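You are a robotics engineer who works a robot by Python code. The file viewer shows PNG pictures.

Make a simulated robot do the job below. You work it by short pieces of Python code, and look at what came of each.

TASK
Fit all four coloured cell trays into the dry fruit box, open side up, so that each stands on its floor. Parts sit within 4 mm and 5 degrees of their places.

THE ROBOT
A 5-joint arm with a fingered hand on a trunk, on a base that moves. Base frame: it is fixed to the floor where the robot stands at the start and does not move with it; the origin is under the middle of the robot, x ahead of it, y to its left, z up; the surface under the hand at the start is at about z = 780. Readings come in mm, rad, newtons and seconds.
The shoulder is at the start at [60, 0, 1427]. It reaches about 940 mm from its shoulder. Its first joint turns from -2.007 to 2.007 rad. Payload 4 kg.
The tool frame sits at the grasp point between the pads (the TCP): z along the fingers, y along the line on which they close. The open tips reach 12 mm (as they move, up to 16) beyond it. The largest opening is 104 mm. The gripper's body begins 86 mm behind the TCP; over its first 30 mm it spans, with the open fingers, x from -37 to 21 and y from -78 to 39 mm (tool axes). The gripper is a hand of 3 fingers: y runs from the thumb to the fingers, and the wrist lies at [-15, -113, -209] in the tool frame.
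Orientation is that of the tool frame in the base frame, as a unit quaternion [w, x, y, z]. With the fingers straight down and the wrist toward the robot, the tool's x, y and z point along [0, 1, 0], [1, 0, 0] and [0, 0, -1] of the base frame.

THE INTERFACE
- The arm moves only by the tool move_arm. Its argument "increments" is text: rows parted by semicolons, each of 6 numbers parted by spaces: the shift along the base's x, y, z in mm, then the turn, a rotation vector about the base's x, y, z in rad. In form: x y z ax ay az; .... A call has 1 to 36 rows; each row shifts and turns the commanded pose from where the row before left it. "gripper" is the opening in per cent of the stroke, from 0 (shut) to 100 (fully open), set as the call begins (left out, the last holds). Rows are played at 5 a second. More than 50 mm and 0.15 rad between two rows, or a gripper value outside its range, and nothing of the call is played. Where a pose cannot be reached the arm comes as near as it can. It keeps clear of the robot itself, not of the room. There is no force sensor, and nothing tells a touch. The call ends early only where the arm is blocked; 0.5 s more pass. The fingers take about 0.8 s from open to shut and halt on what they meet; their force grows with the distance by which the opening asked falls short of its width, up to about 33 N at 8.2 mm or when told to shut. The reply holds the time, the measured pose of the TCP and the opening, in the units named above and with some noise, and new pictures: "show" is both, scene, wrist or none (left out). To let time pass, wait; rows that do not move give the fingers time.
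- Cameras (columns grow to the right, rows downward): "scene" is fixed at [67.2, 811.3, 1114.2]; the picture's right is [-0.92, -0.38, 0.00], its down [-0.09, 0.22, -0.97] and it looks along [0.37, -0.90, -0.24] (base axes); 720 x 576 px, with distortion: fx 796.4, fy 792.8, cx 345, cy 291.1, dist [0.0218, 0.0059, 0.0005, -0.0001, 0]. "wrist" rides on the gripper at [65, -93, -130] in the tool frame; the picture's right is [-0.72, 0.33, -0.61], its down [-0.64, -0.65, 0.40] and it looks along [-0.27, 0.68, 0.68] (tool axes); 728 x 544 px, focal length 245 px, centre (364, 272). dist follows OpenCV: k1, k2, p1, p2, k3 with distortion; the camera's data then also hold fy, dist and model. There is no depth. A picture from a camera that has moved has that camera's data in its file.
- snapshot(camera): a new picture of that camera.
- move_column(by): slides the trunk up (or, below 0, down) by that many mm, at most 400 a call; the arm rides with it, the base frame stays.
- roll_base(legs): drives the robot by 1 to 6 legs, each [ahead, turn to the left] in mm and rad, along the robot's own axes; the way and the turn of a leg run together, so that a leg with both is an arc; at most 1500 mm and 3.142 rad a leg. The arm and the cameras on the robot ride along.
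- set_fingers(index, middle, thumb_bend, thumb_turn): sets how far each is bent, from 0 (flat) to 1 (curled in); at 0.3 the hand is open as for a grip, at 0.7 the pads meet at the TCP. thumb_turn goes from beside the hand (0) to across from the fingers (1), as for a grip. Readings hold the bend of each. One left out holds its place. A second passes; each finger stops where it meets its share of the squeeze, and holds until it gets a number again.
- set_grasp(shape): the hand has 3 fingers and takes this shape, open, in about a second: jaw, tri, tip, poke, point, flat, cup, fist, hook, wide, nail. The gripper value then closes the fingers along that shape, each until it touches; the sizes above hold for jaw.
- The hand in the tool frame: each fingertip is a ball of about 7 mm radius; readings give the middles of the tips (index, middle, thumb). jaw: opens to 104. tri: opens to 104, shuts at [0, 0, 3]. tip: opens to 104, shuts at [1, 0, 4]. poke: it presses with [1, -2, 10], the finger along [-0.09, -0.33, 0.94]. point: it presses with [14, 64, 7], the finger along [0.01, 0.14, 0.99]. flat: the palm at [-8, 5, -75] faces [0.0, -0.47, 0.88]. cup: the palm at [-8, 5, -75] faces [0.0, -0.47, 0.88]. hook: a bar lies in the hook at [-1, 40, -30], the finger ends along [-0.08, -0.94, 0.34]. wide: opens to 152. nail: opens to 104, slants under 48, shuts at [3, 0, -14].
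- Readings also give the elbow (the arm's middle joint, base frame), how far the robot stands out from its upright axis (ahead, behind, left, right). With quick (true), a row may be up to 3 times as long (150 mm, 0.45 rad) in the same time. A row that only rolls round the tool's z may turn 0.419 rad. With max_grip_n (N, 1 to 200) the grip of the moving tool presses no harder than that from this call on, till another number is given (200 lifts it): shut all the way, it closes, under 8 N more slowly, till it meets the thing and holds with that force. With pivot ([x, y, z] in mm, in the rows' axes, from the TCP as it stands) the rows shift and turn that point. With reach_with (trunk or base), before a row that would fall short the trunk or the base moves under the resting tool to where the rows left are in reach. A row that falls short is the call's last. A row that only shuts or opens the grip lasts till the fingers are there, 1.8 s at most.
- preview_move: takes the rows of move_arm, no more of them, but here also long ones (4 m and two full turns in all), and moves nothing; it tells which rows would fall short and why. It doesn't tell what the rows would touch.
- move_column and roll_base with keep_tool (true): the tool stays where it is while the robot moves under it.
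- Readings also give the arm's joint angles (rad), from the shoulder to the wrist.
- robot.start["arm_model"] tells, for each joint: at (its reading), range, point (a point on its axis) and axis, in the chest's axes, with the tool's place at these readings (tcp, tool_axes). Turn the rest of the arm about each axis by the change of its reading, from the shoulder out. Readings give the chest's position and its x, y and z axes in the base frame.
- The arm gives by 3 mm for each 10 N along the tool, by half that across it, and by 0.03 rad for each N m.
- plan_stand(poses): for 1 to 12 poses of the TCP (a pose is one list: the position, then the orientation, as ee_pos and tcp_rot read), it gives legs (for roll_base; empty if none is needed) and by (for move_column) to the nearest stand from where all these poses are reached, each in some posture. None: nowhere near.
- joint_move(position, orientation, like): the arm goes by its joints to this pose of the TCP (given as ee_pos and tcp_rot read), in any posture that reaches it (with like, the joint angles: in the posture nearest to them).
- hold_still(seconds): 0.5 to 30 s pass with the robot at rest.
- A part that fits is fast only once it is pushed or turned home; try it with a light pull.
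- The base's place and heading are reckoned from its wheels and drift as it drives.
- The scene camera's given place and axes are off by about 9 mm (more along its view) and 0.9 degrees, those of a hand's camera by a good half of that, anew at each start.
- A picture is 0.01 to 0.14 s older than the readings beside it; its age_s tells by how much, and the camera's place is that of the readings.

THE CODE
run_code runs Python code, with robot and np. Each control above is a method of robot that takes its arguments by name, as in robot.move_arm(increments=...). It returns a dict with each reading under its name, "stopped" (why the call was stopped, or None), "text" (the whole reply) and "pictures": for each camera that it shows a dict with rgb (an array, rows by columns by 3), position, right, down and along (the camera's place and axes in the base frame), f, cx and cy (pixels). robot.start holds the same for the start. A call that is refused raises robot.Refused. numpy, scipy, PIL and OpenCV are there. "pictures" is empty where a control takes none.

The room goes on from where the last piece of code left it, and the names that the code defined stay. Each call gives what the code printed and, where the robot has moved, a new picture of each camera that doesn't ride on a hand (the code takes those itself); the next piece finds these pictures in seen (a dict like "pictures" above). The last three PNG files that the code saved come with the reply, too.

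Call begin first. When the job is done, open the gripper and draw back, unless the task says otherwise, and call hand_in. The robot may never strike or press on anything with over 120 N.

Request:
begin()

```text
The code runs in /workdir/runs/start0.
time: 0.0
ee_pos: [308.6, -139.3, 955.7]
tcp_rot: [0.208, 0.857, 0.452, 0.133]
finger_gap: 103.6
shape: jaw
bend: [0.3, 0.3, 0.3, 0.97]
fingertips: [[5.6, 58.1, 3.1], [-10.1, 58.6, 4.7], [0.1, -58.9, 2.6]]
joint angles: [0.572, 1.709, 0.0, 2.3, 0.0, -2.011, 0.044]
elbow: [339.6, -178.6, 1342.1]
trunk travel left (down, up): [-940.0, 50.0]
robot x, y, heading: [2.5, 4.6, 0.0]
stands out: [423.0, 286.0, 326.0, 326.0]
chest position: [0.1, -0.1, 1426.8]
chest axes: [[1.0, 0.0, 0.0], [0.0, 1.0, 0.0], [0.0, 0.0, 1.0]]
at 0 s; pictures: scene
```

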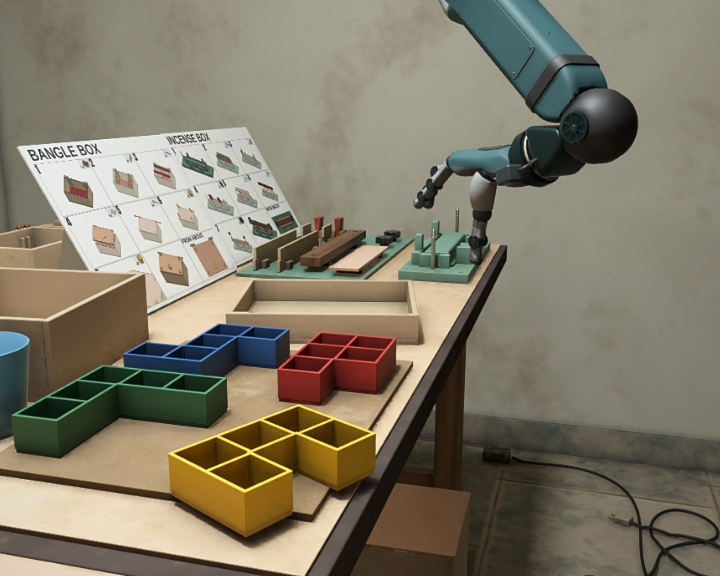

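```python
import json
from PIL import Image
for k,v in robot.start.items():
    if k!='pictures': print(k, ':', v)
print(robot.start['pictures'].keys())
for k,p in robot.start['pictures'].items():
    print(k,{a:b for a,b in p.items() if a!='rgb'})
r=robot.snapshot(camera='wrist')
p=r['pictures']['wrist']
print({a:b for a,b in p.items() if a!='rgb'})
Image.fromarray(p['rgb']).save('w.png')
s=robot.start['pictures']['scene']['rgb']
Image.fromarray(s).resize((1440,1152),Image.LANCZOS).save('s.png')
```

```text
stopped : None
text : time: 0.0
ee_pos: [308.6, -139.3, 955.7]
tcp_rot: [0.208, 0.857, 0.452, 0.133]
finger_gap: 103.6
shape: jaw
bend: [0.3, 0.3, 0.3, 0.97]
fingertips: [[5.6, 58.1, 3.1], [-10.1, 58.6, 4.7], [0.1, -58.9, 2.6]]
joint angles: [0.572, 1.709, 0.0, 2.3, 0.0, -2.011, 0.044]
elbow: [339.6, -178.6, 1342.1]
trunk travel left (down, up): [-940.0, 50.0]
robot x, y, heading: [2.5, 4.6, 0.0]
stands out: [423.0, 286.0, 326.0, 326.0]
chest position: [0.1, -0.1, 1426.8]
chest axes: [[1.0, 0.0, 0.0], [0.0, 1.0, 0.0], [0.0, 0.0, 1.0]]
time : 0.0
ee_pos : [308.6, -139.3, 955.7]
tcp_rot : [0.208, 0.857, 0.452, 0.133]
finger_gap : 103.6
shape : jaw
bend : [0.3, 0.3, 0.3, 0.97]
fingertips : [[5.6, 58.1, 3.1], [-10.1, 58.6, 4.7], [0.1, -58.9, 2.6]]
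joint angles : [0.572, 1.709, 0.0, 2.3, 0.0, -2.011, 0.044]
elbow : [339.6, -178.6, 1342.1]
trunk travel left (down, up) : [-940.0, 50.0]
robot x, y, heading : [2.5, 4.6, 0.0]
stands out : [423.0, 286.0, 326.0, 326.0]
chest position : [0.1, -0.1, 1426.8]
chest axes : [[1.0, 0.0, 0.0], [0.0, 1.0, 0.0], [0.0, 0.0, 1.0]]
arm_model : {'at': [0.57229, 1.7092, 0.0, 2.30017, 0.0, -2.0101, 0.04416], 'range': [[-1.95477, 1.95477], [-0.31416, 2.70526], [0.0, 0.0], [0.03491, 2.56563], [0.0, 0.0], [-2.00713, 2.00713], [-3.00197, 3.00197]], 'point': [[60.0, 0.0, -99.9], [60.0, 0.0, 0.1], [144.7, -54.6, -14.0], [338.2, -179.3, -83.8], [285.7, -145.5, -185.6], [131.1, -45.8, -341.5], [184.6, -80.3, -370.6]], 'axis': [[0.0, 0.0, -1.0], [0.5416, 0.8407, 0.0], [0.0, 0.0, 0.0], [0.5416, 0.8407, 0.0], [0.0, 0.0, 0.0], [0.5416, 0.8407, 0.0], [0.7646, -0.4926, -0.4156]], 'slides': [False, False, False, False, False, False, False], 'tcp': [308.0, -140.0, -470.8], 'tool_axes': [[0.5565, 0.8299, 0.0402], [0.7198, -0.5057, 0.4756], [0.415, -0.2357, -0.8787]]}
dict_keys(['scene', 'wrist'])
scene {'position': array([  67.2,  811.3, 1114.2]), 'right': array([-0.9249, -0.3802,  0.    ]), 'down': array([-0.091 ,  0.2213, -0.971 ]), 'along': array([ 0.3692, -0.898 , -0.2392]), 'f': 796.4, 'cx': 345.0, 'cy': 291.1, 'fy': 792.8, 'dist': array([ 0.0218,  0.0059,  0.0005, -0.0001,  0.    ]), 'model': 'radial', 'age_s': 0.02}
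wrist {'position': array([ 221.7,   -9.2, 1029. ]), 'right': array([-0.4188, -0.618 ,  0.6653]), 'down': array([-0.6588, -0.2973, -0.691 ]), 'along': array([ 0.6249, -0.7277, -0.2827]), 'f': 244.8, 'cx': 364.0, 'cy': 272.0, 'age_s': 0.021}
{'position': array([ 221.7,   -9.2, 1029. ]), 'right': array([-0.4188, -0.618 ,  0.6653]), 'down': array([-0.6588, -0.2973, -0.691 ]), 'along': array([ 0.6249, -0.7277, -0.2827]), 'f': 244.8, 'cx': 364.0, 'cy': 272.0, 'age_s': 0.021}
at 0 s; pictures: w.png, s.png
```

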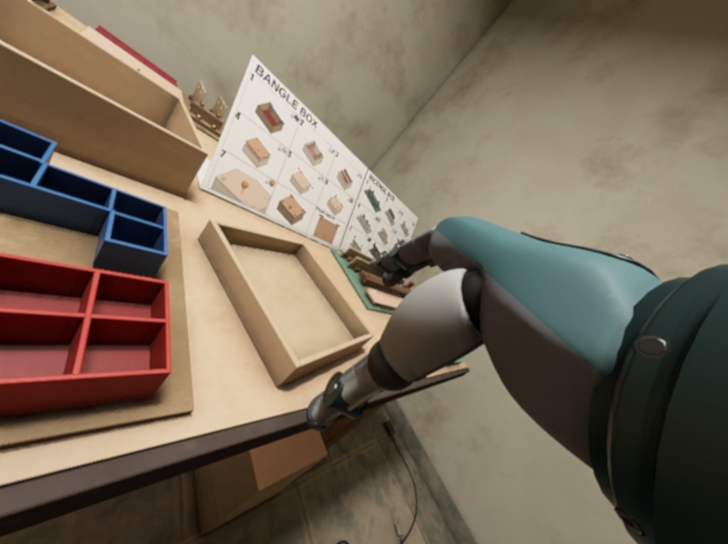

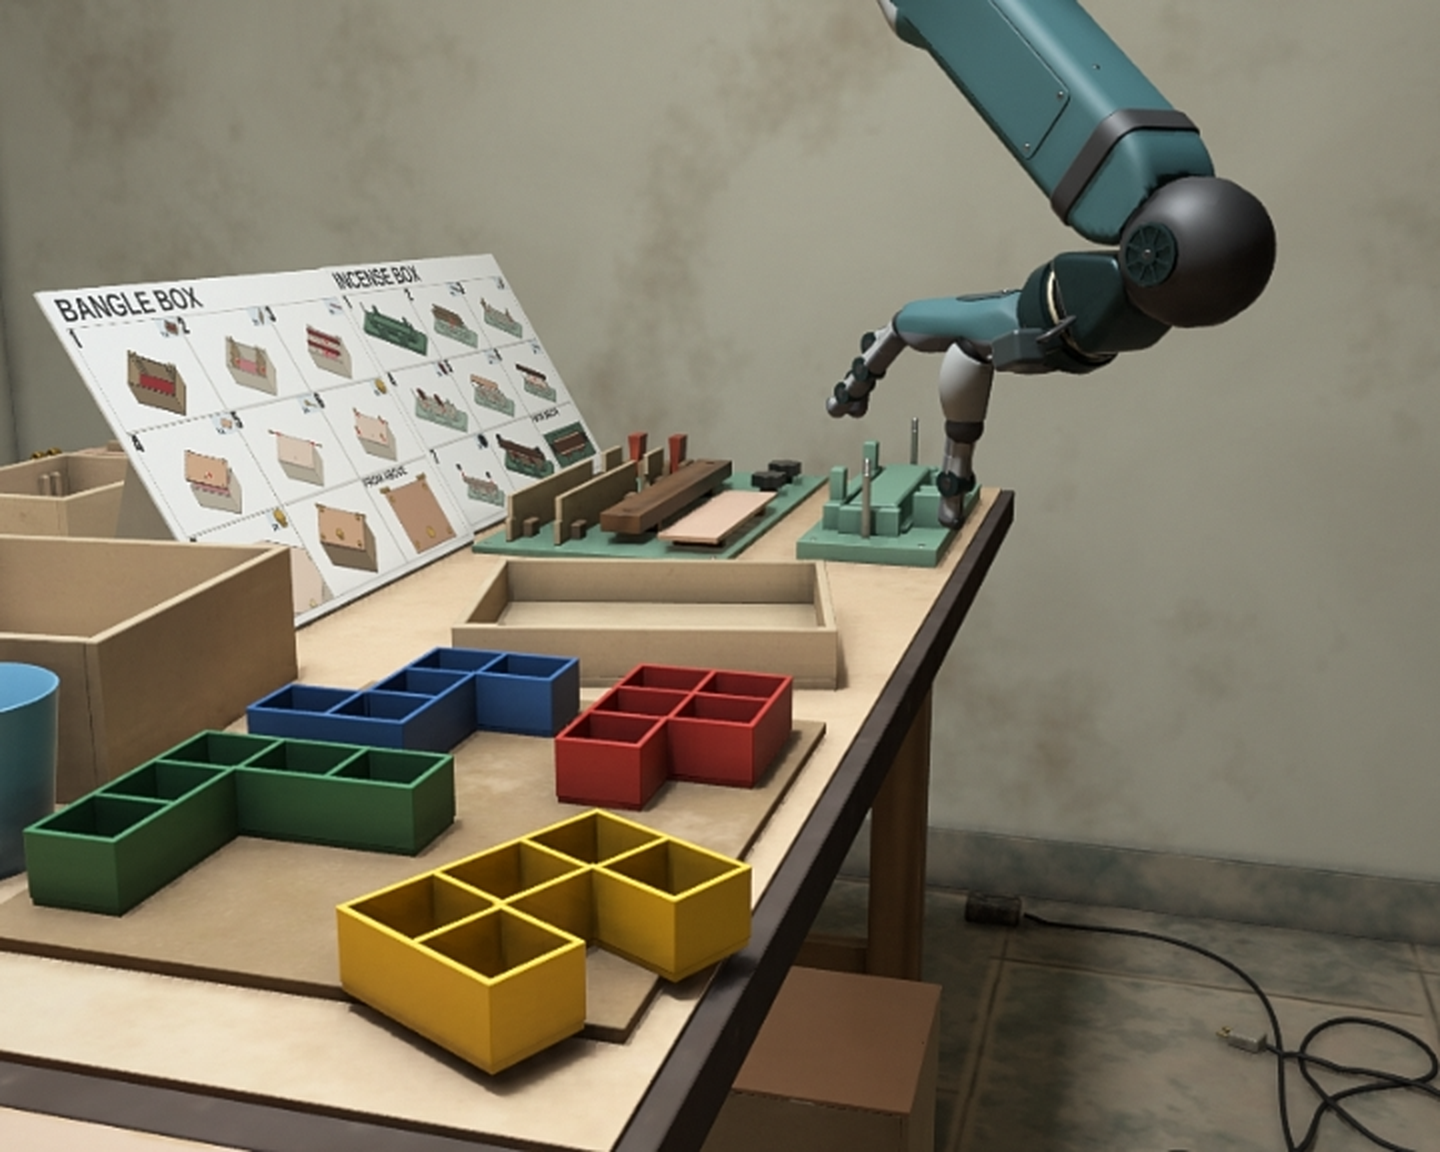

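```python
import time, cv2, pickle
from scipy.spatial.transform import Rotation as Rot
np.set_printoptions(precision=2,suppress=True,linewidth=160)
def q2R(q): return Rot.from_quat([q[1],q[2],q[3],q[0]]).as_matrix()
def R2q(R):
    q=Rot.from_matrix(R).as_quat(); return [float(q[3]),float(q[0]),float(q[1]),float(q[2])]
def camR(p): return np.array([p['right'],p['down'],p['along']])
def camK(p): return np.array([[p['f'],0,p['cx']],[0,p.get('fy',p['f']),p['cy']],[0,0,1.]])
def ray(p,uv):
    uv=np.array(uv,float).reshape(-1,1,2)
    n=cv2.undistortPoints(uv,camK(p),np.array(p.get('dist',np.zeros(5)),float)).reshape(-1,2)
    return np.c_[n,np.ones(len(n))]@camR(p)
def hit(p,uv,z):
    d=ray(p,uv); t=(z-p['position'][2])/d[:,2]
    return p['position']+d*t[:,None]
def proj(p,X):
    X=np.array(X,float).reshape(-1,3); c=(X-p['position'])@camR(p).T
    x=c[:,0]/c[:,2]; y=c[:,1]/c[:,2]
    if 'dist' in p:
        k1,k2,p1,p2,k3=p['dist']; r2=x*x+y*y; f=1+k1*r2+k2*r2**2+k3*r2**3
        x,y=x*f+2*p1*x*y+p2*(r2+2*x*x), y*f+p1*(r2+2*y*y)+2*p2*x*y
    return np.c_[p['f']*x+p['cx'],p.get('fy',p['f'])*y+p['cy']]
S0=robot.start['pictures']['scene']
def h2(uv,z): return hit(S0,np.array(uv)/2-0.25,z)
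print('bottom corners'); 
print('yellow',h2([(493,1075),(341,983),(585,1027),(676,980),(750,940)],785))
print('green',h2([(33,904),(119,912),(414,853),(455,822),(238,834)],785))
print('red',h2([(558,800),(641,808),(752,787),(792,742)],785))
print('box',h2([(836,688)],780))
print('table edge',h2([(690,1150),(1013,492),(880,720)],780))
print('board',h2([(824,722),(627,1035)],785))
for z in (815,820,825,830):
    print(z)
    print('yellow top',h2([(491,986),(337,906),(585,940),(676,897),(751,866),(597,810)],z)[:,:2].tolist())
    print('box top',h2([(452,626),(836,629),(823,561),(499,560)],z)[:,:2].round().tolist())
```

```text
bottom corners
yellow [[344.93 334.07 785.  ]
 [440.69 294.55 785.  ]
 [328.21 288.49 785.  ]
 [309.51 238.23 785.  ]
 [293.21 191.   785.  ]]
green [[620.36 283.45 785.  ]
 [576.67 275.23 785.  ]
 [485.59 164.67 785.  ]
 [487.35 120.97 785.  ]
 [584.41 178.05 785.  ]]
red [[450.76  71.73 785.  ]
 [403.32  65.06 785.  ]
 [358.03  12.18 785.  ]
 [361.63 -68.63 785.  ]]
box [[ 373.93 -199.07  780.  ]]
table edge [[ 259.6   343.78  780.  ]
 [ 407.97 -985.51  780.  ]
 [ 327.08 -144.14  780.  ]]
board [[ 355.06 -112.41  785.  ]
 [ 309.9   287.77  785.  ]]
815
yellow top [[351.6600138622667, 321.9143944793224], [447.79206606655725, 284.5546300113581], [335.17146985142585, 273.2130000006997], [316.5673360916456, 221.3394411416789], [297.74163817236024, 178.1605166141153], [391.8123620935684, 143.75716961999183]]
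box top [[636.0, -129.0], [383.0, -225.0], [456.0, -424.0], [707.0, -325.0]]
820
yellow top [[346.90633716002293, 330.0926298656974], [441.4319045346964, 293.35719301250515], [330.6933369996306, 282.2050955889233], [312.40010119706596, 231.19840770014014], [293.88900384461357, 188.74105610920026], [386.38769026713845, 154.91263135762563]]
box top [[627.0, -113.0], [377.0, -207.0], [449.0, -403.0], [696.0, -306.0]]
825
yellow top [[342.1526604577792, 338.2708652520723], [435.0717430028355, 302.1597560136522], [326.2152041478354, 291.1971911771469], [308.23286630248634, 241.05737425860139], [290.0363695168669, 199.32159560428522], [380.96301844070854, 166.06809309525943]]
box top [[617.0, -98.0], [372.0, -190.0], [443.0, -383.0], [685.0, -287.0]]
830
yellow top [[337.39898375553537, 346.44910063844736], [428.7115814709746, 310.9623190147993], [321.7370712960402, 300.1892867653705], [304.0656314079067, 250.91634081706263], [286.1837351891203, 209.90213509937018], [375.53834661427857, 177.22355483289323]]
box top [[608.0, -82.0], [367.0, -173.0], [436.0, -362.0], [675.0, -268.0]]
at 0 s; pictures: none, as the robot has not moved
```

```python
AM=robot.start['arm_model']
at=np.array(AM['at']); PT=np.array(AM['point']); AX=np.array(AM['axis'])
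TCP0=np.array(AM['tcp']); TR0=np.array(AM['tool_axes']).T
u,s_,vt=np.linalg.svd(TR0); TR0=u@vt
def fk(q):
    R=np.eye(3); t=np.zeros(3); pts=[]
    for i in range(7):
        pts.append(R@PT[i]+t)
        if np.linalg.norm(AX[i])<.5: continue
        Ri=Rot.from_rotvec(AX[i]/np.linalg.norm(AX[i])*(q[i]-at[i])).as_matrix()
        ti=PT[i]-Ri@PT[i]
        t=R@ti+t; R=R@Ri
    return R@TCP0+t, R@TR0, np.array(pts)
print(fk(np.zeros(7)))
a_tool=TR0.T@AX[6]; a_tool/=np.linalg.norm(a_tool); print('roll axis in tool',a_tool.round(4), 'pt',TR0.T@(PT[6]-TCP0), 'wrist',TR0.T@(PT[5]-TCP0))
print([m for m in dir(robot) if not m.startswith('_')])
def Rz(a): return Rot.from_rotvec([0,0,a]).as_matrix()
def Ry(a): return Rot.from_rotvec([0,a,0]).as_matrix()
def Rx(a): return Rot.from_rotvec([a,0,0]).as_matrix()
RD=np.array([[0,1,0],[1,0,0],[0,0,-1.]]).T
print(RD@a_tool)
```

```text
(array([ 95.47,  15.07, 929.46]), array([[-0. , -0.8,  0.6],
       [ 1. , -0. ,  0. ],
       [-0. ,  0.6,  0.8]]), array([[ 60.  ,   0.  , -99.9 ],
       [ 60.  ,   0.  ,   0.1 ],
       [ 60.06,  -0.03, 101.85],
       [ 97.44,  -0.06, 339.48],
       [ 60.14,  -0.08, 452.93],
       [ 60.14,   0.  , 694.07],
       [ 60.16,  -0.02, 764.06]]))
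roll axis in tool [-0.   0.6  0.8] pt [ -15.1   -71.36 -153.34] wrist [ -15.07 -113.47 -209.24]
['Refused', 'start']
[ 0.6 -0.  -0.8]
at 0 s; pictures: none, as the robot has not moved
```

```python
R0=np.array([[0,-0.8,0.6],[1,0,0],[0,0.6,0.8]])
WT=np.array([-15.07,-113.47,-209.24])
PDOWN=np.pi-np.arctan2(.6,.8)
ST={'r':robot.start}
LOG=[]
def upd(r):
    ST['r']=r; LOG.append({k:v for k,v in r.items() if k not in('pictures','text')})
    if r.get('stopped'): print('STOPPED:',r['stopped'])
    return r
def chest():
    r=ST['r']; C=np.array(r['chest axes']).T
    return np.array(r['chest position']), np.arctan2(C[1,0],C[0,0])
def shoulder():
    c,h=chest(); return c+Rz(h)@np.array([60,0,0.])
def oriR(az,pitch,roll): return Rz(az)@Ry(pitch)@Rz(roll)@R0
def az_for(pos,pitch,roll,sh=None):
    if sh is None: sh=shoulder()
    w=oriR(0,pitch,roll)@WT
    d=np.array(pos)[:2]-sh[:2]
    return np.arctan2(d[1],d[0])+np.arcsin(w[1]/np.linalg.norm(d))
def cur():
    r=ST['r']; q=r['joint angles']
    return np.array(r['ee_pos'],float), q[1]+q[3]+q[5], q[6]
def curR(): return q2R(ST['r']['tcp_rot'])
def rows_from(poses,p0,Rp):
    rows=[]
    for p,R in poses:
        rows.append(np.r_[p-p0,Rot.from_matrix(R@Rp.T).as_rotvec()]); p0,Rp=p,R
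    return rows
def fmt(rows): return '; '.join(' '.join(f'{v:.3f}' for v in r[:3])+' '+' '.join(f'{v:.5f}' for v in r[3:]) for r in rows)
def plan(pos,pitch=None,roll=None,step=30,astep=0.1):
    p0,pi0,ro0=cur(); pos=np.array(pos,float)
    pitch=pi0 if pitch is None else pitch; roll=ro0 if roll is None else roll
    a0=az_for(p0,pi0,ro0); a1=az_for(pos,pitch,roll)
    n=int(max(1,np.ceil(np.linalg.norm(pos-p0)/step),np.ceil((abs(pitch-pi0)+abs(roll-ro0)+abs(a1-a0))/astep)))
    poses=[]
    for i in range(1,n+1):
        t=i/n; p=p0+(pos-p0)*t; pi=pi0+(pitch-pi0)*t; ro=ro0+(roll-ro0)*t
        poses.append((p,oriR(az_for(p,pi,ro),pi,ro)))
    return rows_from(poses,p0,curR())
def show(r=None):
    r=r or ST['r']; p,pi,ro=cur()
    print('t',r['time'],'pos',r['ee_pos'],'pitch %.3f roll %.3f'%(pi,ro),'q',r['joint angles'],'gap',r['finger_gap'],'chest',r['chest position'],'base',r['robot x, y, heading'])
def go(pos,pitch=None,roll=None,step=30,astep=0.1,**kw):
    rows=plan(pos,pitch,roll,step,astep)
    for i in range(0,len(rows),36):
        r=upd(robot.move_arm(increments=fmt(rows[i:i+36]),**kw))
        if r['stopped']: break
    return r
PICS={}
def snap(name,cam='wrist',save=True,scale=2):
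    r=upd(robot.snapshot(camera=cam)); p=dict(r['pictures'][cam]); p['rd']=LOG[-1]; PICS[name]=p
    if save:
        im=Image.fromarray(p['rgb']); im.resize((im.width*scale,im.height*scale),Image.BICUBIC).save(name+'.png')
    return p
rows=plan((400,-130,1000),np.pi-0.2,0)
print(len(rows)); print(robot.preview_move(increments=fmt(rows))['text'])
print(robot.snapshot(camera='wrist')['text'])
```

```text
12
every row is in reach
fingertips at the last pose, as now bent (base frame): [[448.0, -145.0, 973.0], [442.0, -161.0, 971.0], [350.0, -109.0, 1024.0]]
taken
at 0 s; pictures: scene
```

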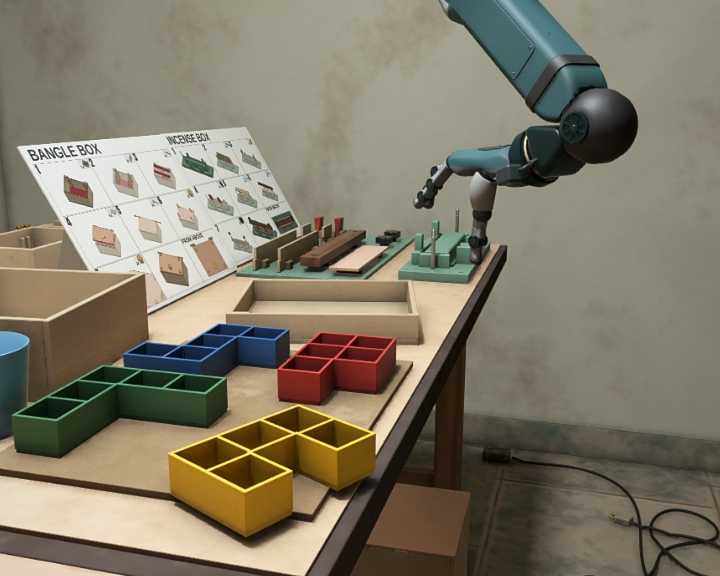

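```python
def snap(name,cam='wrist',save=True,scale=2):
    r=robot.snapshot(camera=cam); p=dict(r['pictures'][cam]); p['rd']={k:v for k,v in ST['r'].items() if k not in('pictures','text')}; PICS[name]=p
    if save:
        im=Image.fromarray(p['rgb']); im.resize((im.width*scale,im.height*scale),Image.BICUBIC).save(name+'.png')
    return p
r=go((400,-130,1000),np.pi-0.2,0); print(r['text']); 
p=snap('w1'); print(p['position'],p['along'])
```

```text
time: 3.0
ee_pos: [398.5, -130.7, 1000.4]
tcp_rot: [-0.184, 0.815, 0.536, -0.122]
finger_gap: 103.7
shape: jaw
bend: [0.3, 0.3, 0.3, 0.97]
fingertips: [[5.6, 58.1, 3.1], [-10.1, 58.6, 4.7], [0.1, -58.9, 2.6]]
joint angles: [0.408, 0.958, 0.0, 2.143, 0.0, -0.162, -0.003]
elbow: [334.1, -120.1, 1590.2]
joints allow a turn about the tool's z of: [0.0, 0.0]
trunk travel left (down, up): [-940.0, 50.0]
robot x, y, heading: [2.5, 4.6, 0.0]
stands out: [477.0, 286.0, 326.0, 326.0]
chest position: [0.1, -0.1, 1426.8]
chest axes: [[1.0, 0.0, 0.0], [0.0, 1.0, 0.0], [0.0, 0.0, 1.0]]
[ 398.6  -61.1 1158.1] [ 0.19 -0.37 -0.91]
at 3 s; pictures: scene, w1.png
```

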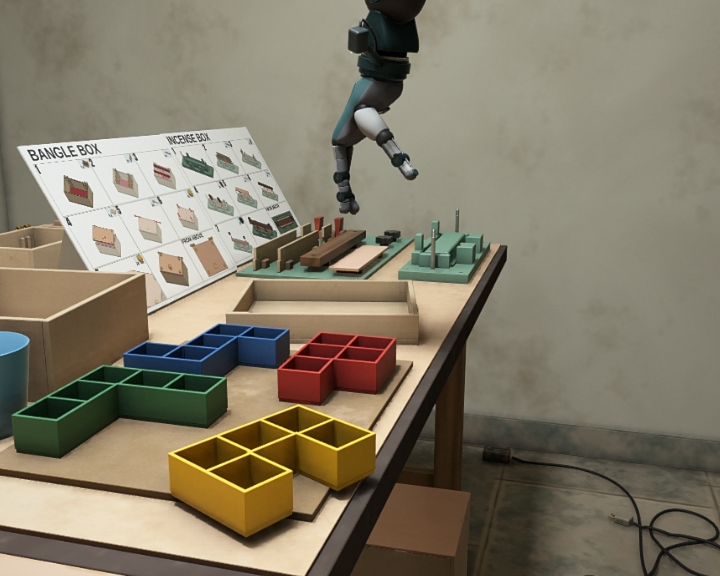

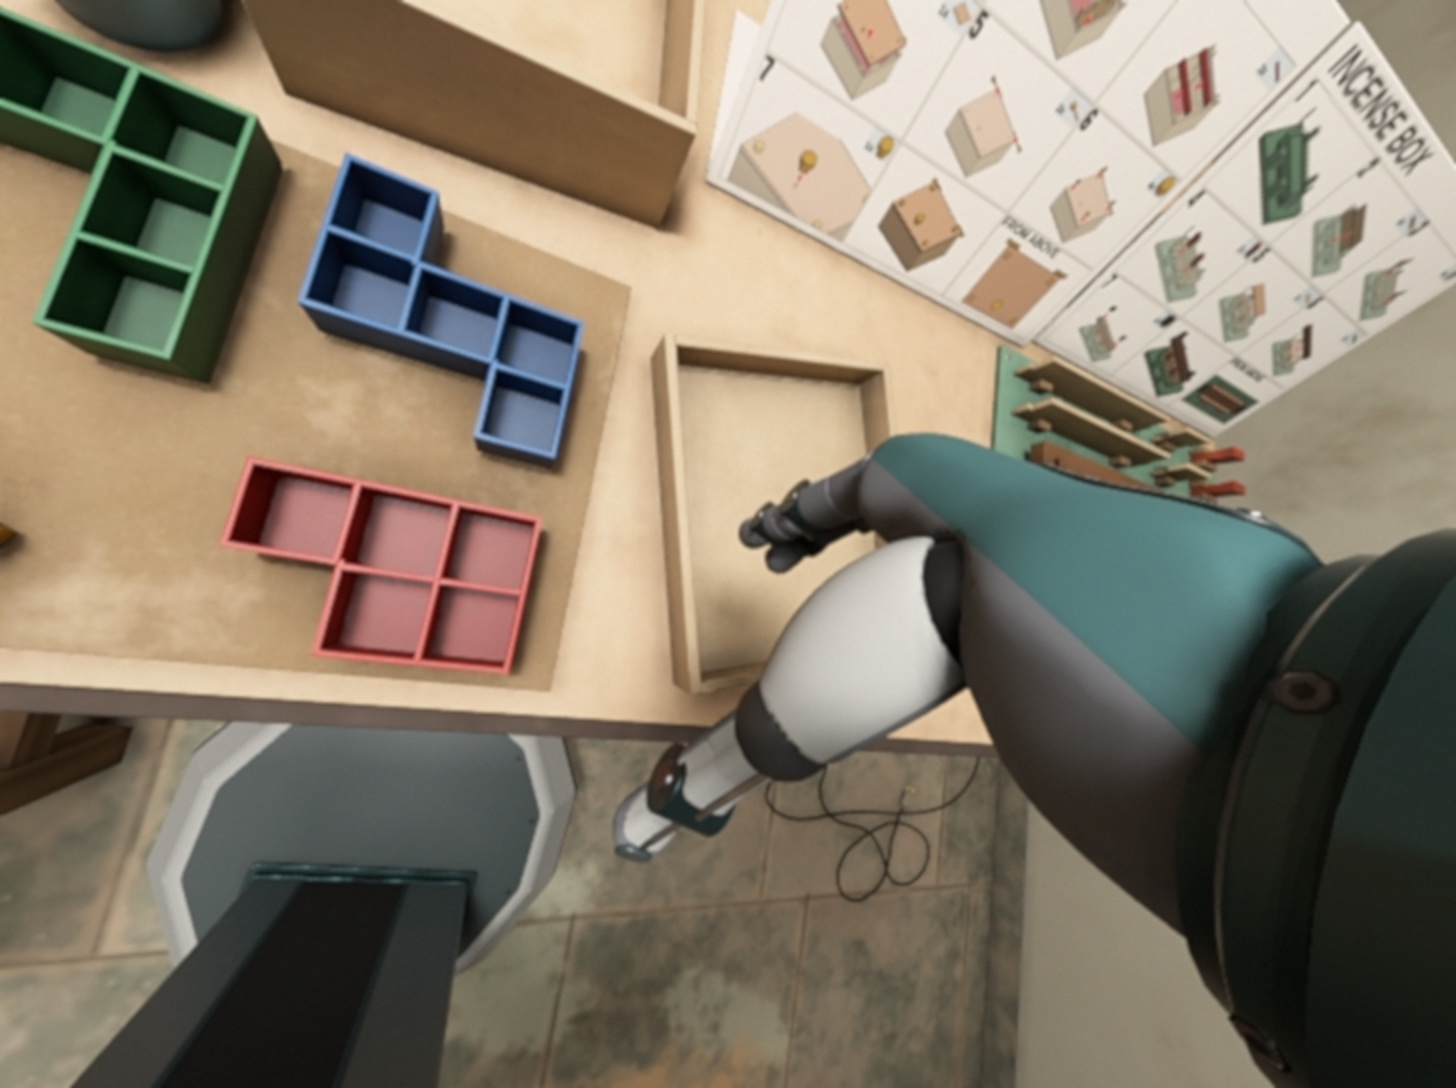

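```python
go((480,-300,950),np.pi-0.1,0); show(); snap('w2')
go((470,-30,950),np.pi-0.1,0); show(); snap('w3')
go((440,170,950),np.pi-0.1,0); show(); snap('w4')
```

```text
t 4.8 pos [480.6, -298.5, 948.2] pitch 3.044 roll 0.002 q [0.648, 1.285, 0.0, 1.389, 0.0, 0.37, 0.002] gap 103.7 chest [0.3, -0.6, 1426.8] base [2.5, 4.6, 0.0]
t 7.1 pos [468.7, -29.5, 954.1] pitch 3.035 roll 0.002 q [0.11, 1.138, 0.0, 1.836, 0.0, 0.061, 0.002] gap 103.7 chest [0.1, 0.2, 1426.8] base [2.5, 4.6, 0.0]
t 8.8 pos [439.0, 169.1, 947.2] pitch 3.039 roll -0.002 q [-0.38, 1.164, 0.0, 1.796, 0.0, 0.079, -0.002] gap 103.7 chest [-0.7, 1.1, 1426.7] base [2.5, 4.6, 0.0]
at 9 s; pictures: scene, w2.png, w3.png, w4.png
```

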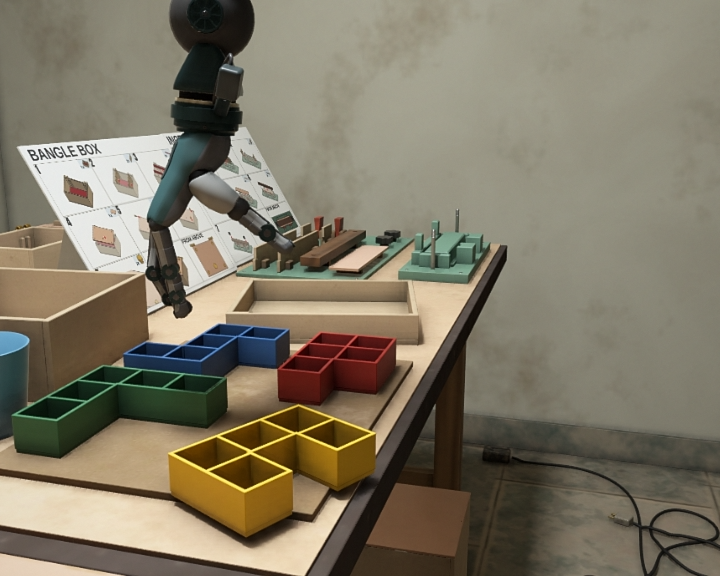

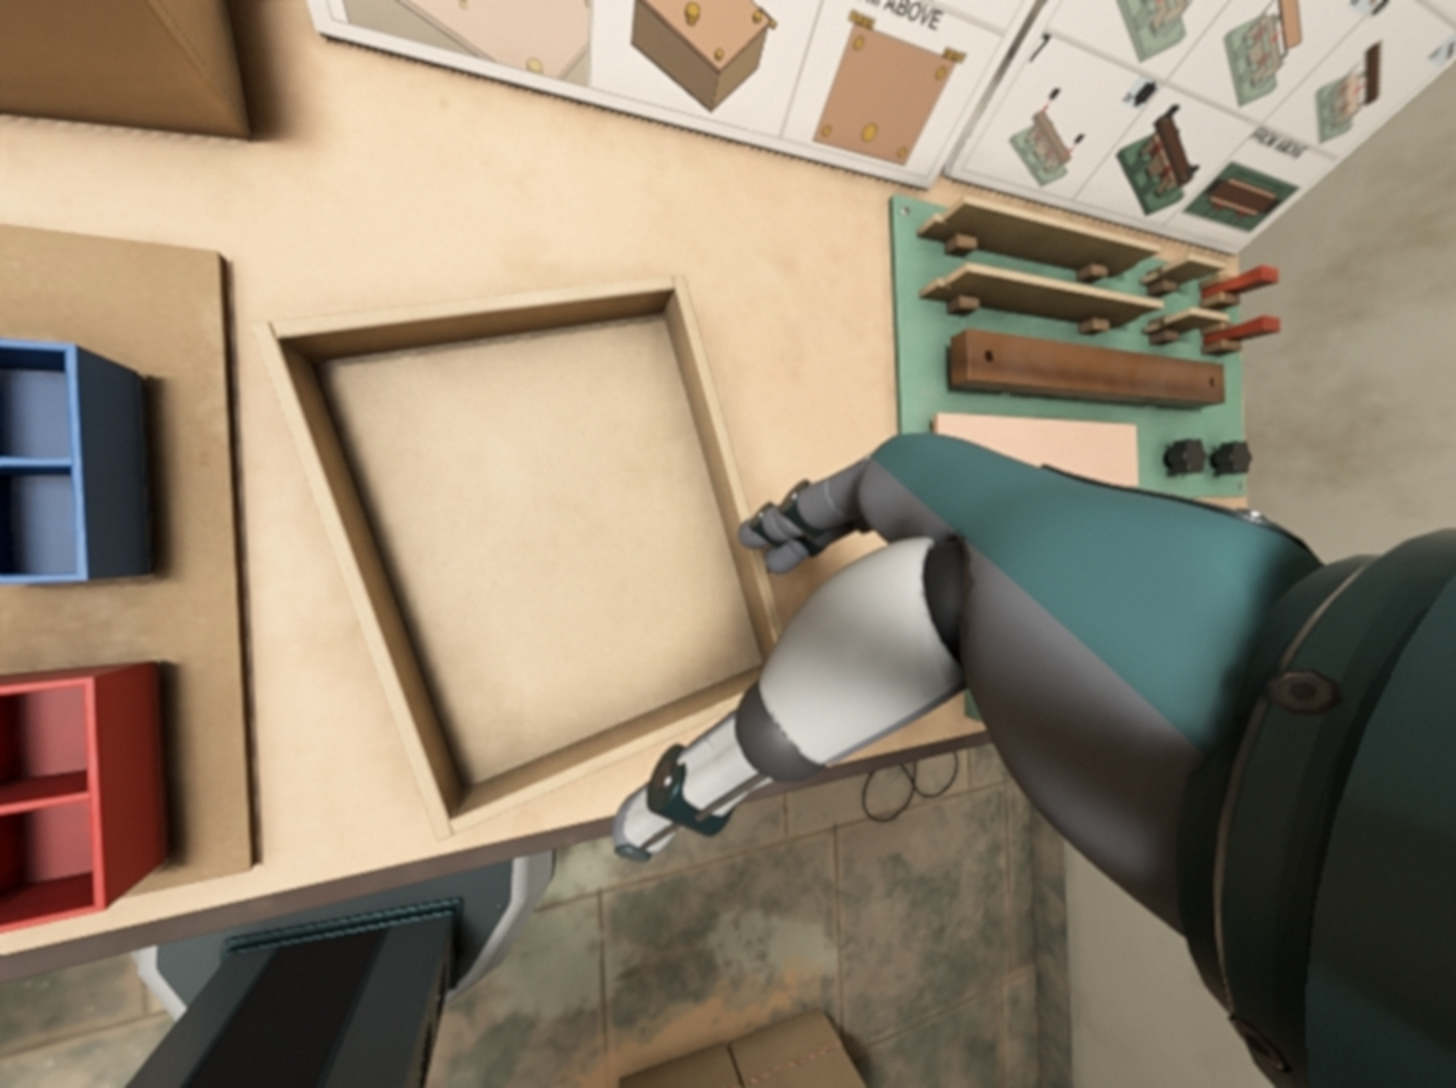

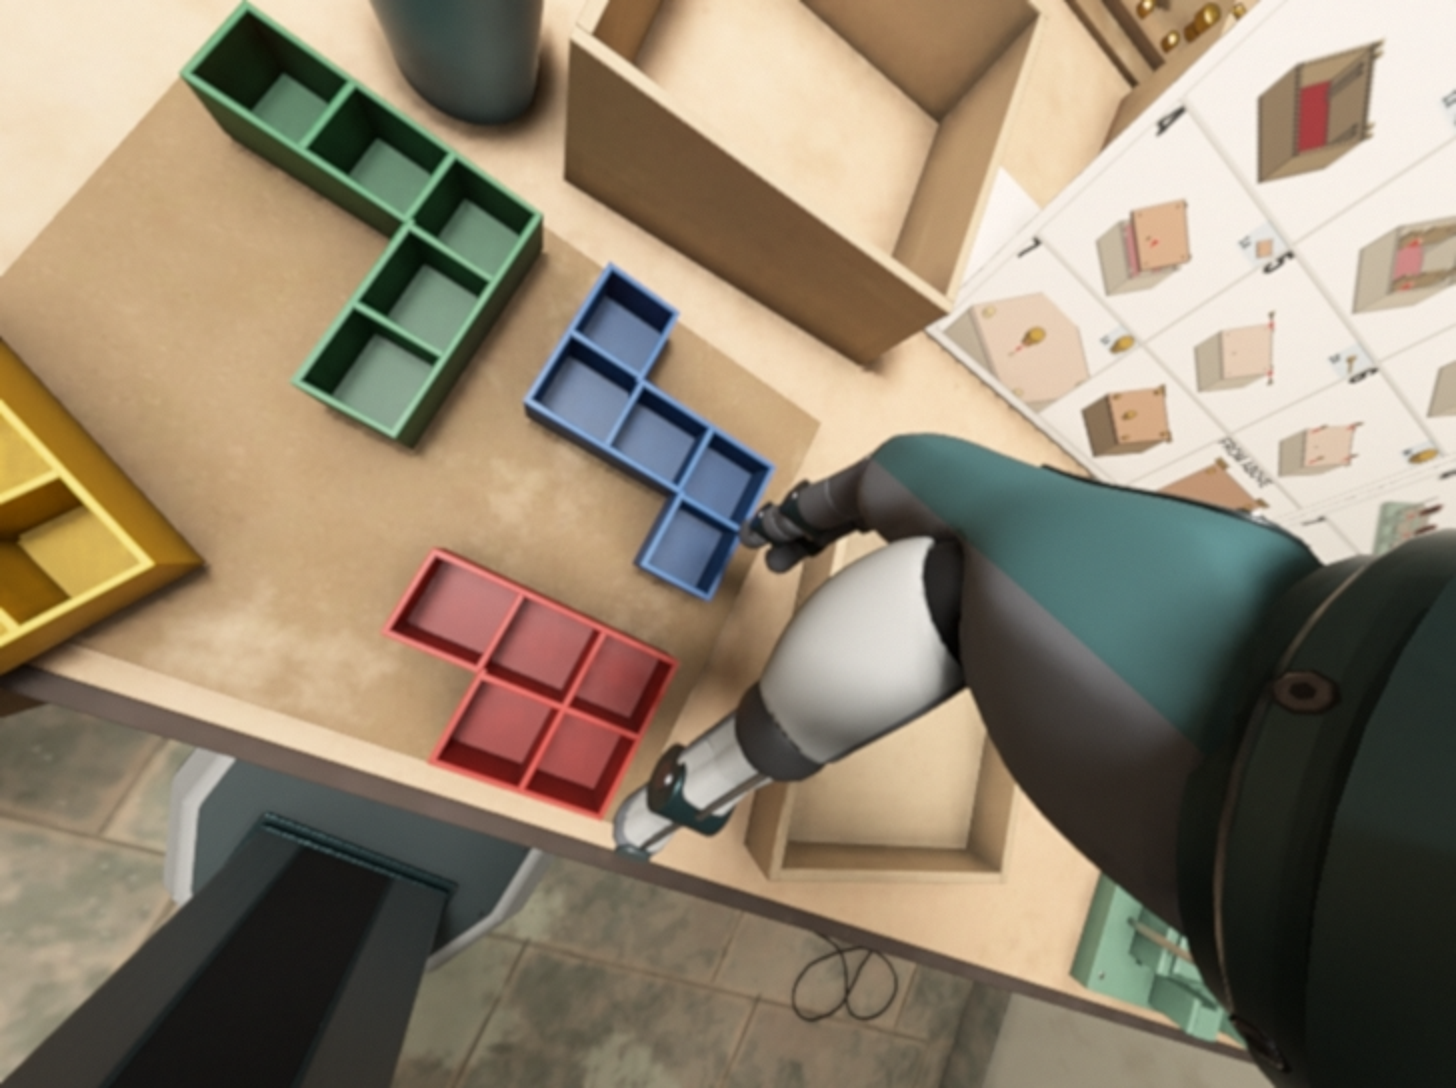

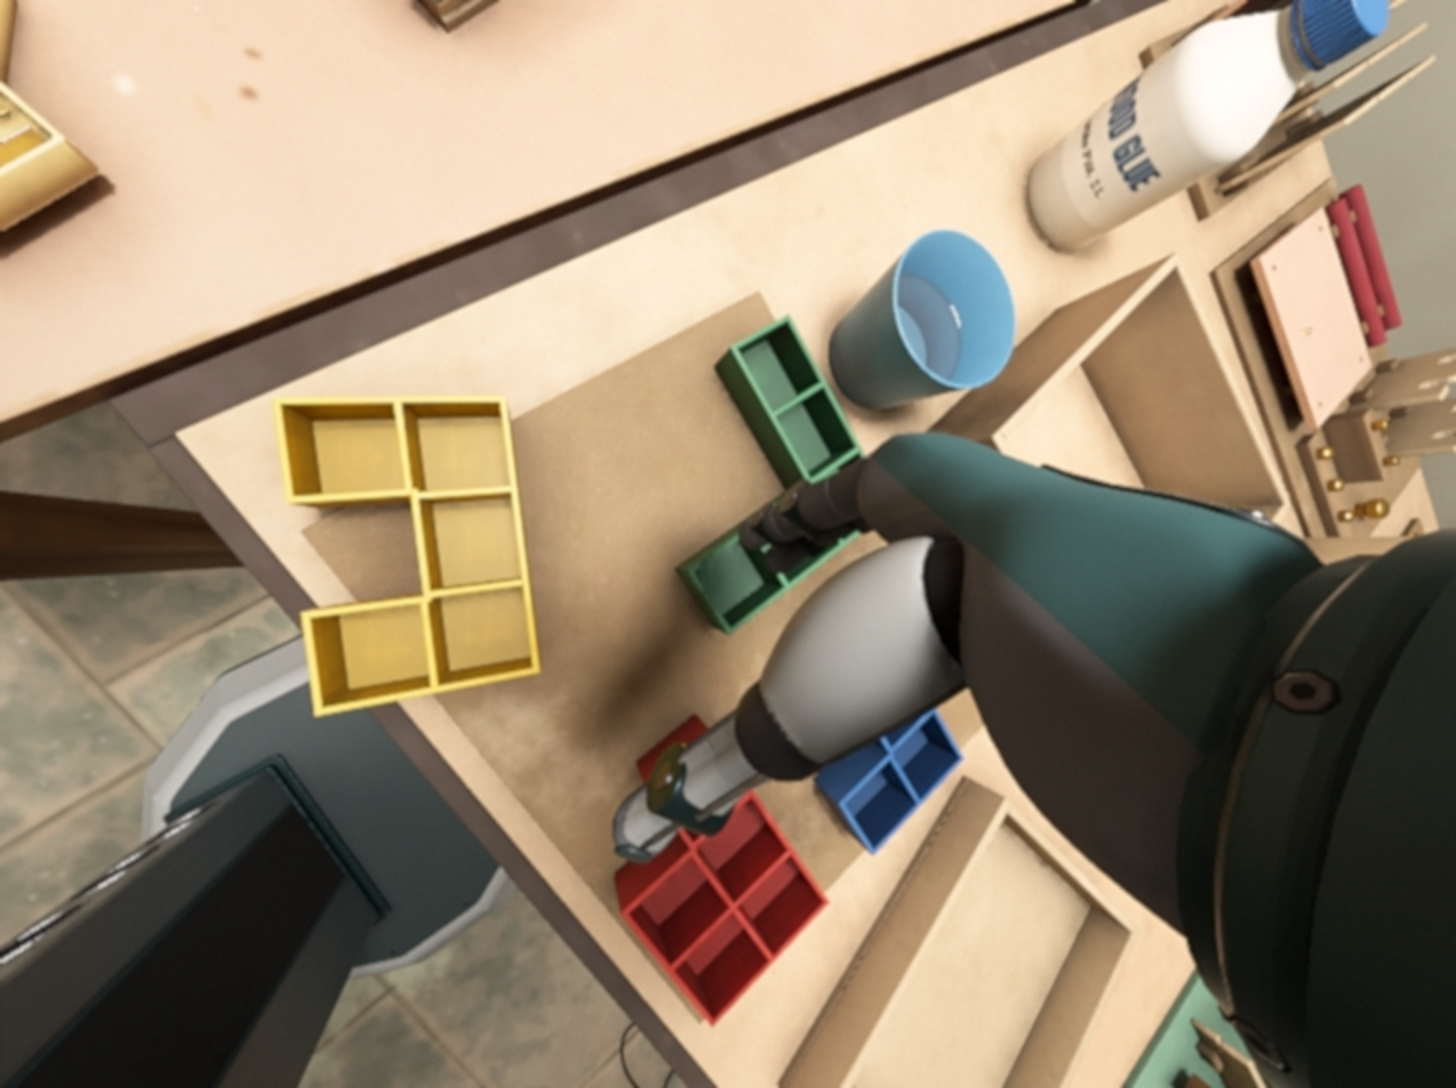

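```python
def fkb(r=None):
    r=r or ST['r']; C=np.array(r['chest axes']).T
    p,R,_=fk(np.array(r['joint angles'])); return C@p+np.array(r['chest position']), C@R
for i in range(6):
    r=upd(robot.hold_still(seconds=0.5)); print(r['ee_pos'],r['tcp_rot'],r['joint angles'],fkb()[0],r['chest position'],r['chest axes'][0])
p=snap('w4b',save=False); print(p['position'],PICS['w4']['position'])
print(repr(p['right']),repr(p['along']))
print(np.abs(p['rgb'].astype(int)-PICS['w4']['rgb']).mean())
for l in LOG: print(l['ee_pos'],fkb(l)[0]-l['ee_pos'])
```

```text
[438.9, 168.8, 947.3] [-0.15, 0.539, 0.798, -0.222] [-0.38, 1.164, 0.0, 1.798, 0.0, 0.077, 0.0] [439.97 167.81 946.97] [-0.3, -0.2, 1427.0] [1.0, 0.0, 0.0]
[438.9, 168.6, 947.4] [-0.151, 0.541, 0.797, -0.222] [-0.38, 1.164, 0.0, 1.798, 0.0, 0.077, 0.0] [439.92 167.76 946.95] [-0.3, -0.3, 1427.0] [1.0, 0.0, -0.0001]
[439.0, 168.6, 947.4] [-0.151, 0.541, 0.797, -0.222] [-0.38, 1.164, 0.0, 1.798, 0.0, 0.077, 0.0] [439.92 167.76 946.95] [-0.3, -0.3, 1427.0] [1.0, 0.0, -0.0001]
[439.0, 168.6, 947.4] [-0.151, 0.541, 0.797, -0.222] [-0.38, 1.164, 0.0, 1.798, 0.0, 0.077, 0.0] [439.97 167.76 946.99] [-0.3, -0.3, 1427.0] [1.0, 0.0, 0.0]
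[439.0, 168.6, 947.4] [-0.151, 0.541, 0.797, -0.222] [-0.38, 1.164, 0.0, 1.798, 0.0, 0.077, 0.0] [439.97 167.76 946.99] [-0.3, -0.3, 1427.0] [1.0, 0.0, 0.0]
[439.0, 168.6, 947.4] [-0.151, 0.541, 0.797, -0.222] [-0.38, 1.164, 0.0, 1.798, 0.0, 0.077, 0.0] [439.92 167.76 946.95] [-0.3, -0.3, 1427.0] [1.0, 0.0, -0.0001]
[ 403.3  223.6 1105.8] [ 403.2  224.1 1105.6]
array([ 0.82, -0.45,  0.36]) array([ 0.32, -0.16, -0.93])
3.7855383740034476
[398.5, -130.7, 1000.4] [1.23 0.1  0.6 ]
[480.6, -298.5, 948.2] [ 1.06 -1.95  0.87]
[468.7, -29.5, 954.1] [ 0.24 -0.32 -0.05]
[439.0, 169.1, 947.2] [ 1.25 -0.05 -0.37]
[438.9, 168.8, 947.3] [ 1.07 -0.99 -0.33]
[438.9, 168.6, 947.4] [ 1.02 -0.84 -0.45]
[439.0, 168.6, 947.4] [ 0.92 -0.84 -0.45]
[439.0, 168.6, 947.4] [ 0.97 -0.84 -0.41]
[439.0, 168.6, 947.4] [ 0.97 -0.84 -0.41]
[439.0, 168.6, 947.4] [ 0.92 -0.84 -0.45]
at 12 s; pictures: scene
```

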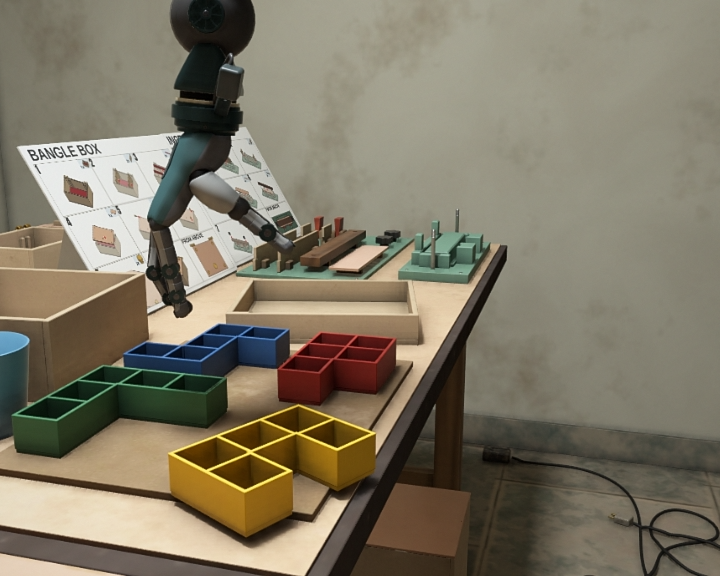

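```python
def hw(n,uv,z): return hit(PICS[n],np.array(uv)/2-0.25,z)
picks={
('w3','green'):[(246,3),(541,213),(397,440),(294,381),(407,225),(184,73)],
('w3','blue'):[(610,264),(677,314),(642,378),(773,467),(708,599),(638,563),(676,490),(527,403)],
('w3','red'):[(437,549),(677,660),(603,816),(431,762),(480,671),(385,631)],
('w1','red'):[(248,459),(542,518),(510,673),(314,654),(338,566),(222,544)],
('w1','blue'):[(346,155),(439,194),(422,260),(583,323),(555,462),(475,440),(490,366),(300,300)],
('w4','yellow'):[(276,398),(506,398),(539,671),(316,715),(303,611),(422,597),(413,497),(290,502)],
('w2','boxin'):[(277,339),(676,288),(451,819)],
('w2','boxout'):[(254,323),(682,275),(441,840)]}
for k,v in picks.items():
    P=hw(k[0],v,822)[:,:2]
    d=np.roll(P,-1,0)-P
    print(k,P.round(1).tolist()); print('   len',np.linalg.norm(d,axis=1).round(1),'ang',np.degrees(np.arctan2(d[:,1],d[:,0])).round(1))
```

```text
('w3', 'green') [[605.6, 284.1], [620.3, 139.2], [471.8, 123.0], [469.6, 171.8], [566.6, 180.7], [559.8, 279.7]]
   len [145.6 149.4  48.8  97.4  99.1  46. ] ang [ -84.2 -173.8   92.6    5.3   93.9    5.5]
('w3', 'blue') [[623.6, 96.0], [627.0, 49.8], [579.7, 44.6], [587.1, -54.7], [490.5, -63.7], [485.7, -14.3], [535.7, -9.4], [526.5, 85.9]]
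   len [46.4 47.6 99.6 97.  49.6 50.3 95.7 97.7] ang [ -85.8 -173.8  -85.7 -174.7   95.6    5.7   95.6    6. ]
('w3', 'red') [[435.4, 77.6], [449.0, -67.0], [352.8, -77.5], [342.5, 19.1], [392.2, 24.9], [388.6, 73.8]]
   len [145.2  96.8  97.2  50.1  49.   46.9] ang [ -84.6 -173.8   96.1    6.6   94.2    4.6]
('w1', 'red') [[433.4, 78.9], [448.3, -68.5], [350.2, -78.2], [341.9, 19.9], [389.9, 24.5], [387.6, 74.3]]
   len [148.2  98.6  98.5  48.1  49.9  46. ] ang [ -84.2 -174.4   94.8    5.4   92.6    5.7]
('w1', 'blue') [[621.9, 95.6], [626.5, 47.3], [580.2, 42.4], [587.0, -55.3], [486.5, -65.6], [483.1, -17.6], [532.3, -11.4], [527.0, 86.9]]
   len [ 48.5  46.6  97.9 101.   48.2  49.5  98.5  95.3] ang [ -84.5 -173.9  -86.  -174.1   94.1    7.1   93.1    5.2]
('w4', 'yellow') [[335.2, 339.4], [425.0, 302.9], [370.5, 166.7], [279.1, 202.5], [297.8, 248.0], [342.2, 229.5], [362.3, 275.3], [317.3, 294.9]]
   len [ 96.9 146.7  98.1  49.2  48.1  50.1  49.1  47.9] ang [ -22.1 -111.8  158.6   67.7  -22.6   66.3  156.5   68.1]
('w2', 'boxin') [[601.1, -122.0], [668.8, -309.0], [368.7, -204.1]]
   len [198.8 317.9 246.4] ang [-70.1 160.7  19.4]
('w2', 'boxout') [[606.8, -113.4], [677.5, -312.3], [358.7, -200.0]]
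   len [211.1 338.  262.8] ang [-70.4 160.6  19.3]
at 12 s; pictures: none, as the robot has not moved
```

```python
CELLS={'green':[(0,0),(1,0),(2,0),(2,1),(2,2)],'blue':[(2,2),(1,2),(1,1),(1,0),(0,0)],'red':[(1,0),(1,1),(1,2),(0,0),(0,1)],'yellow':[(1,0),(1,1),(1,2),(0,0),(0,2)]}
def rotc(c,k):
    for _ in range(k): c=[(-y,x) for x,y in c]
    return c
def placements(n):
    out=[]
    for k in range(4):
        c=rotc(CELLS[n],k)
        for dx in range(-4,9):
            for dy in range(-4,9):
                cc=[(x+dx,y+dy) for x,y in c]
                if all(0<=x<5 and 0<=y<4 for x,y in cc): out.append((k,dx,dy,frozenset(cc)))
    return out
names=list(CELLS); sols=[]
def rec(i,used,ch):
    if i==4: sols.append(ch); return
    for pl in placements(names[i]):
        if not (pl[3]&used): rec(i+1,used|pl[3],ch+[pl])
rec(0,frozenset(),[])
yaw0={'green':5.5,'blue':5.5,'red':5.5,'yellow':-22.5}
for s in sols:
    g=[['.']*4 for _ in range(5)]
    for n,pl in zip(names,s):
        for x,y in pl[3]: g[4-x][3-y]=n[0].upper()
    print({n:(pl[:3],round((19.5+90*pl[0]-yaw0[n]+180)%360-180)) for n,pl in zip(names,s)})
    print('\n'.join(''.join(r) for r in g))
```

```text
{'green': ((0, 2, 0), 14), 'blue': ((0, 2, 1), 14), 'red': ((0, 0, 0), 14), 'yellow': ((1, 2, 2), 132)}
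BGGG
BBBG
YYBG
YRRR
YYRR
{'green': ((0, 2, 0), 14), 'blue': ((2, 4, 3), -166), 'red': ((0, 0, 0), 14), 'yellow': ((1, 2, 2), 132)}
BGGG
BBBG
YYBG
YRRR
YYRR
{'green': ((2, 2, 3), -166), 'blue': ((0, 0, 0), 14), 'red': ((2, 4, 3), -166), 'yellow': ((3, 2, 1), -48)}
RRYY
RRRY
GBYY
GBBB
GGGB
{'green': ((2, 2, 3), -166), 'blue': ((2, 2, 2), -166), 'red': ((2, 4, 3), -166), 'yellow': ((3, 2, 1), -48)}
RRYY
RRRY
GBYY
GBBB
GGGB
at 12 s; pictures: none, as the robot has not moved
```

```python
def settle(s=0.7): return upd(robot.hold_still(seconds=s))
cal=[((450,80,935),np.pi,0.0),((450,60,935),np.pi,1.2),((450,20,935),np.pi,2.4),((460,40,935),np.pi,-1.2),((470,60,935),np.pi,-2.4),((470,-60,935),np.pi,-1.0),((500,-260,930),np.pi,-0.6),((510,-250,930),np.pi,1.3),((500,-280,930),np.pi,0.3)]
for i,(p,pi,ro) in enumerate(cal):
    r=go(p,pi,ro,astep=0.13)
    if r['stopped']: break
    settle(); show(); snap(f'c{i}',save=False)
def sheet(ns,fn,cols=3):
    ims=[PICS[n]['rgb'] for n in ns]
    while len(ims)%cols: ims.append(np.zeros_like(ims[0]))
    Image.fromarray(np.vstack([np.hstack(ims[i:i+cols]) for i in range(0,len(ims),cols)])).save(fn)
sheet([f'c{i}' for i in range(9)],'sheet.png')
```

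```text
t 13.8 pos [451.4, 79.2, 936.1] pitch 3.137 roll -0.007 q [-0.162, 1.208, 0.0, 1.747, 0.0, 0.182, -0.007] gap 103.7 chest [-0.3, -0.4, 1427.0] base [2.5, 4.6, 0.0]
t 17.0 pos [451.8, 60.7, 933.9] pitch 3.140 roll 1.201 q [-0.056, 1.183, 0.0, 1.885, 0.0, 0.072, 1.201] gap 103.7 chest [-0.3, -0.4, 1427.0] base [2.5, 4.6, 0.0]
t 20.1 pos [449.7, 20.0, 935.8] pitch 3.143 roll 2.396 q [-0.017, 1.164, 0.0, 2.007, 0.0, -0.028, 2.396] gap 103.7 chest [-0.3, -0.4, 1427.0] base [2.5, 4.6, 0.0]
t 27.0 pos [461.1, 40.1, 934.4] pitch 3.139 roll -1.199 q [-0.168, 1.206, 0.0, 1.765, 0.0, 0.168, -1.199] gap 103.7 chest [-0.3, -0.4, 1427.0] base [2.5, 4.6, 0.0]
t 30.1 pos [470.2, 60.4, 936.8] pitch 3.144 roll -2.400 q [-0.23, 1.18, 0.0, 1.871, 0.0, 0.093, -2.4] gap 103.7 chest [-0.3, -0.3, 1427.0] base [2.5, 4.6, 0.0]
t 33.9 pos [471.5, -58.6, 933.8] pitch 3.141 roll -1.000 q [0.093, 1.223, 0.0, 1.7, 0.0, 0.218, -1.0] gap 103.7 chest [-0.3, -0.4, 1427.0] base [2.5, 4.6, 0.0]
t 36.5 pos [497.6, -261.0, 930.6] pitch 3.136 roll -0.606 q [0.524, 1.372, 0.0, 1.258, 0.0, 0.506, -0.606] gap 103.7 chest [-0.4, -0.6, 1427.0] base [2.5, 4.6, 0.0]
t 40.7 pos [511.1, -250.0, 930.6] pitch 3.135 roll 1.295 q [0.581, 1.306, 0.0, 1.443, 0.0, 0.386, 1.295] gap 103.7 chest [-0.3, -0.6, 1427.0] base [2.5, 4.6, 0.0]
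t 43.3 pos [500.0, -281.1, 929.7] pitch 3.136 roll 0.295 q [0.618, 1.381, 0.0, 1.237, 0.0, 0.518, 0.295] gap 103.7 chest [-0.3, -0.5, 1427.0] base [2.5, 4.6, 0.0]
at 43 s; pictures: scene
```

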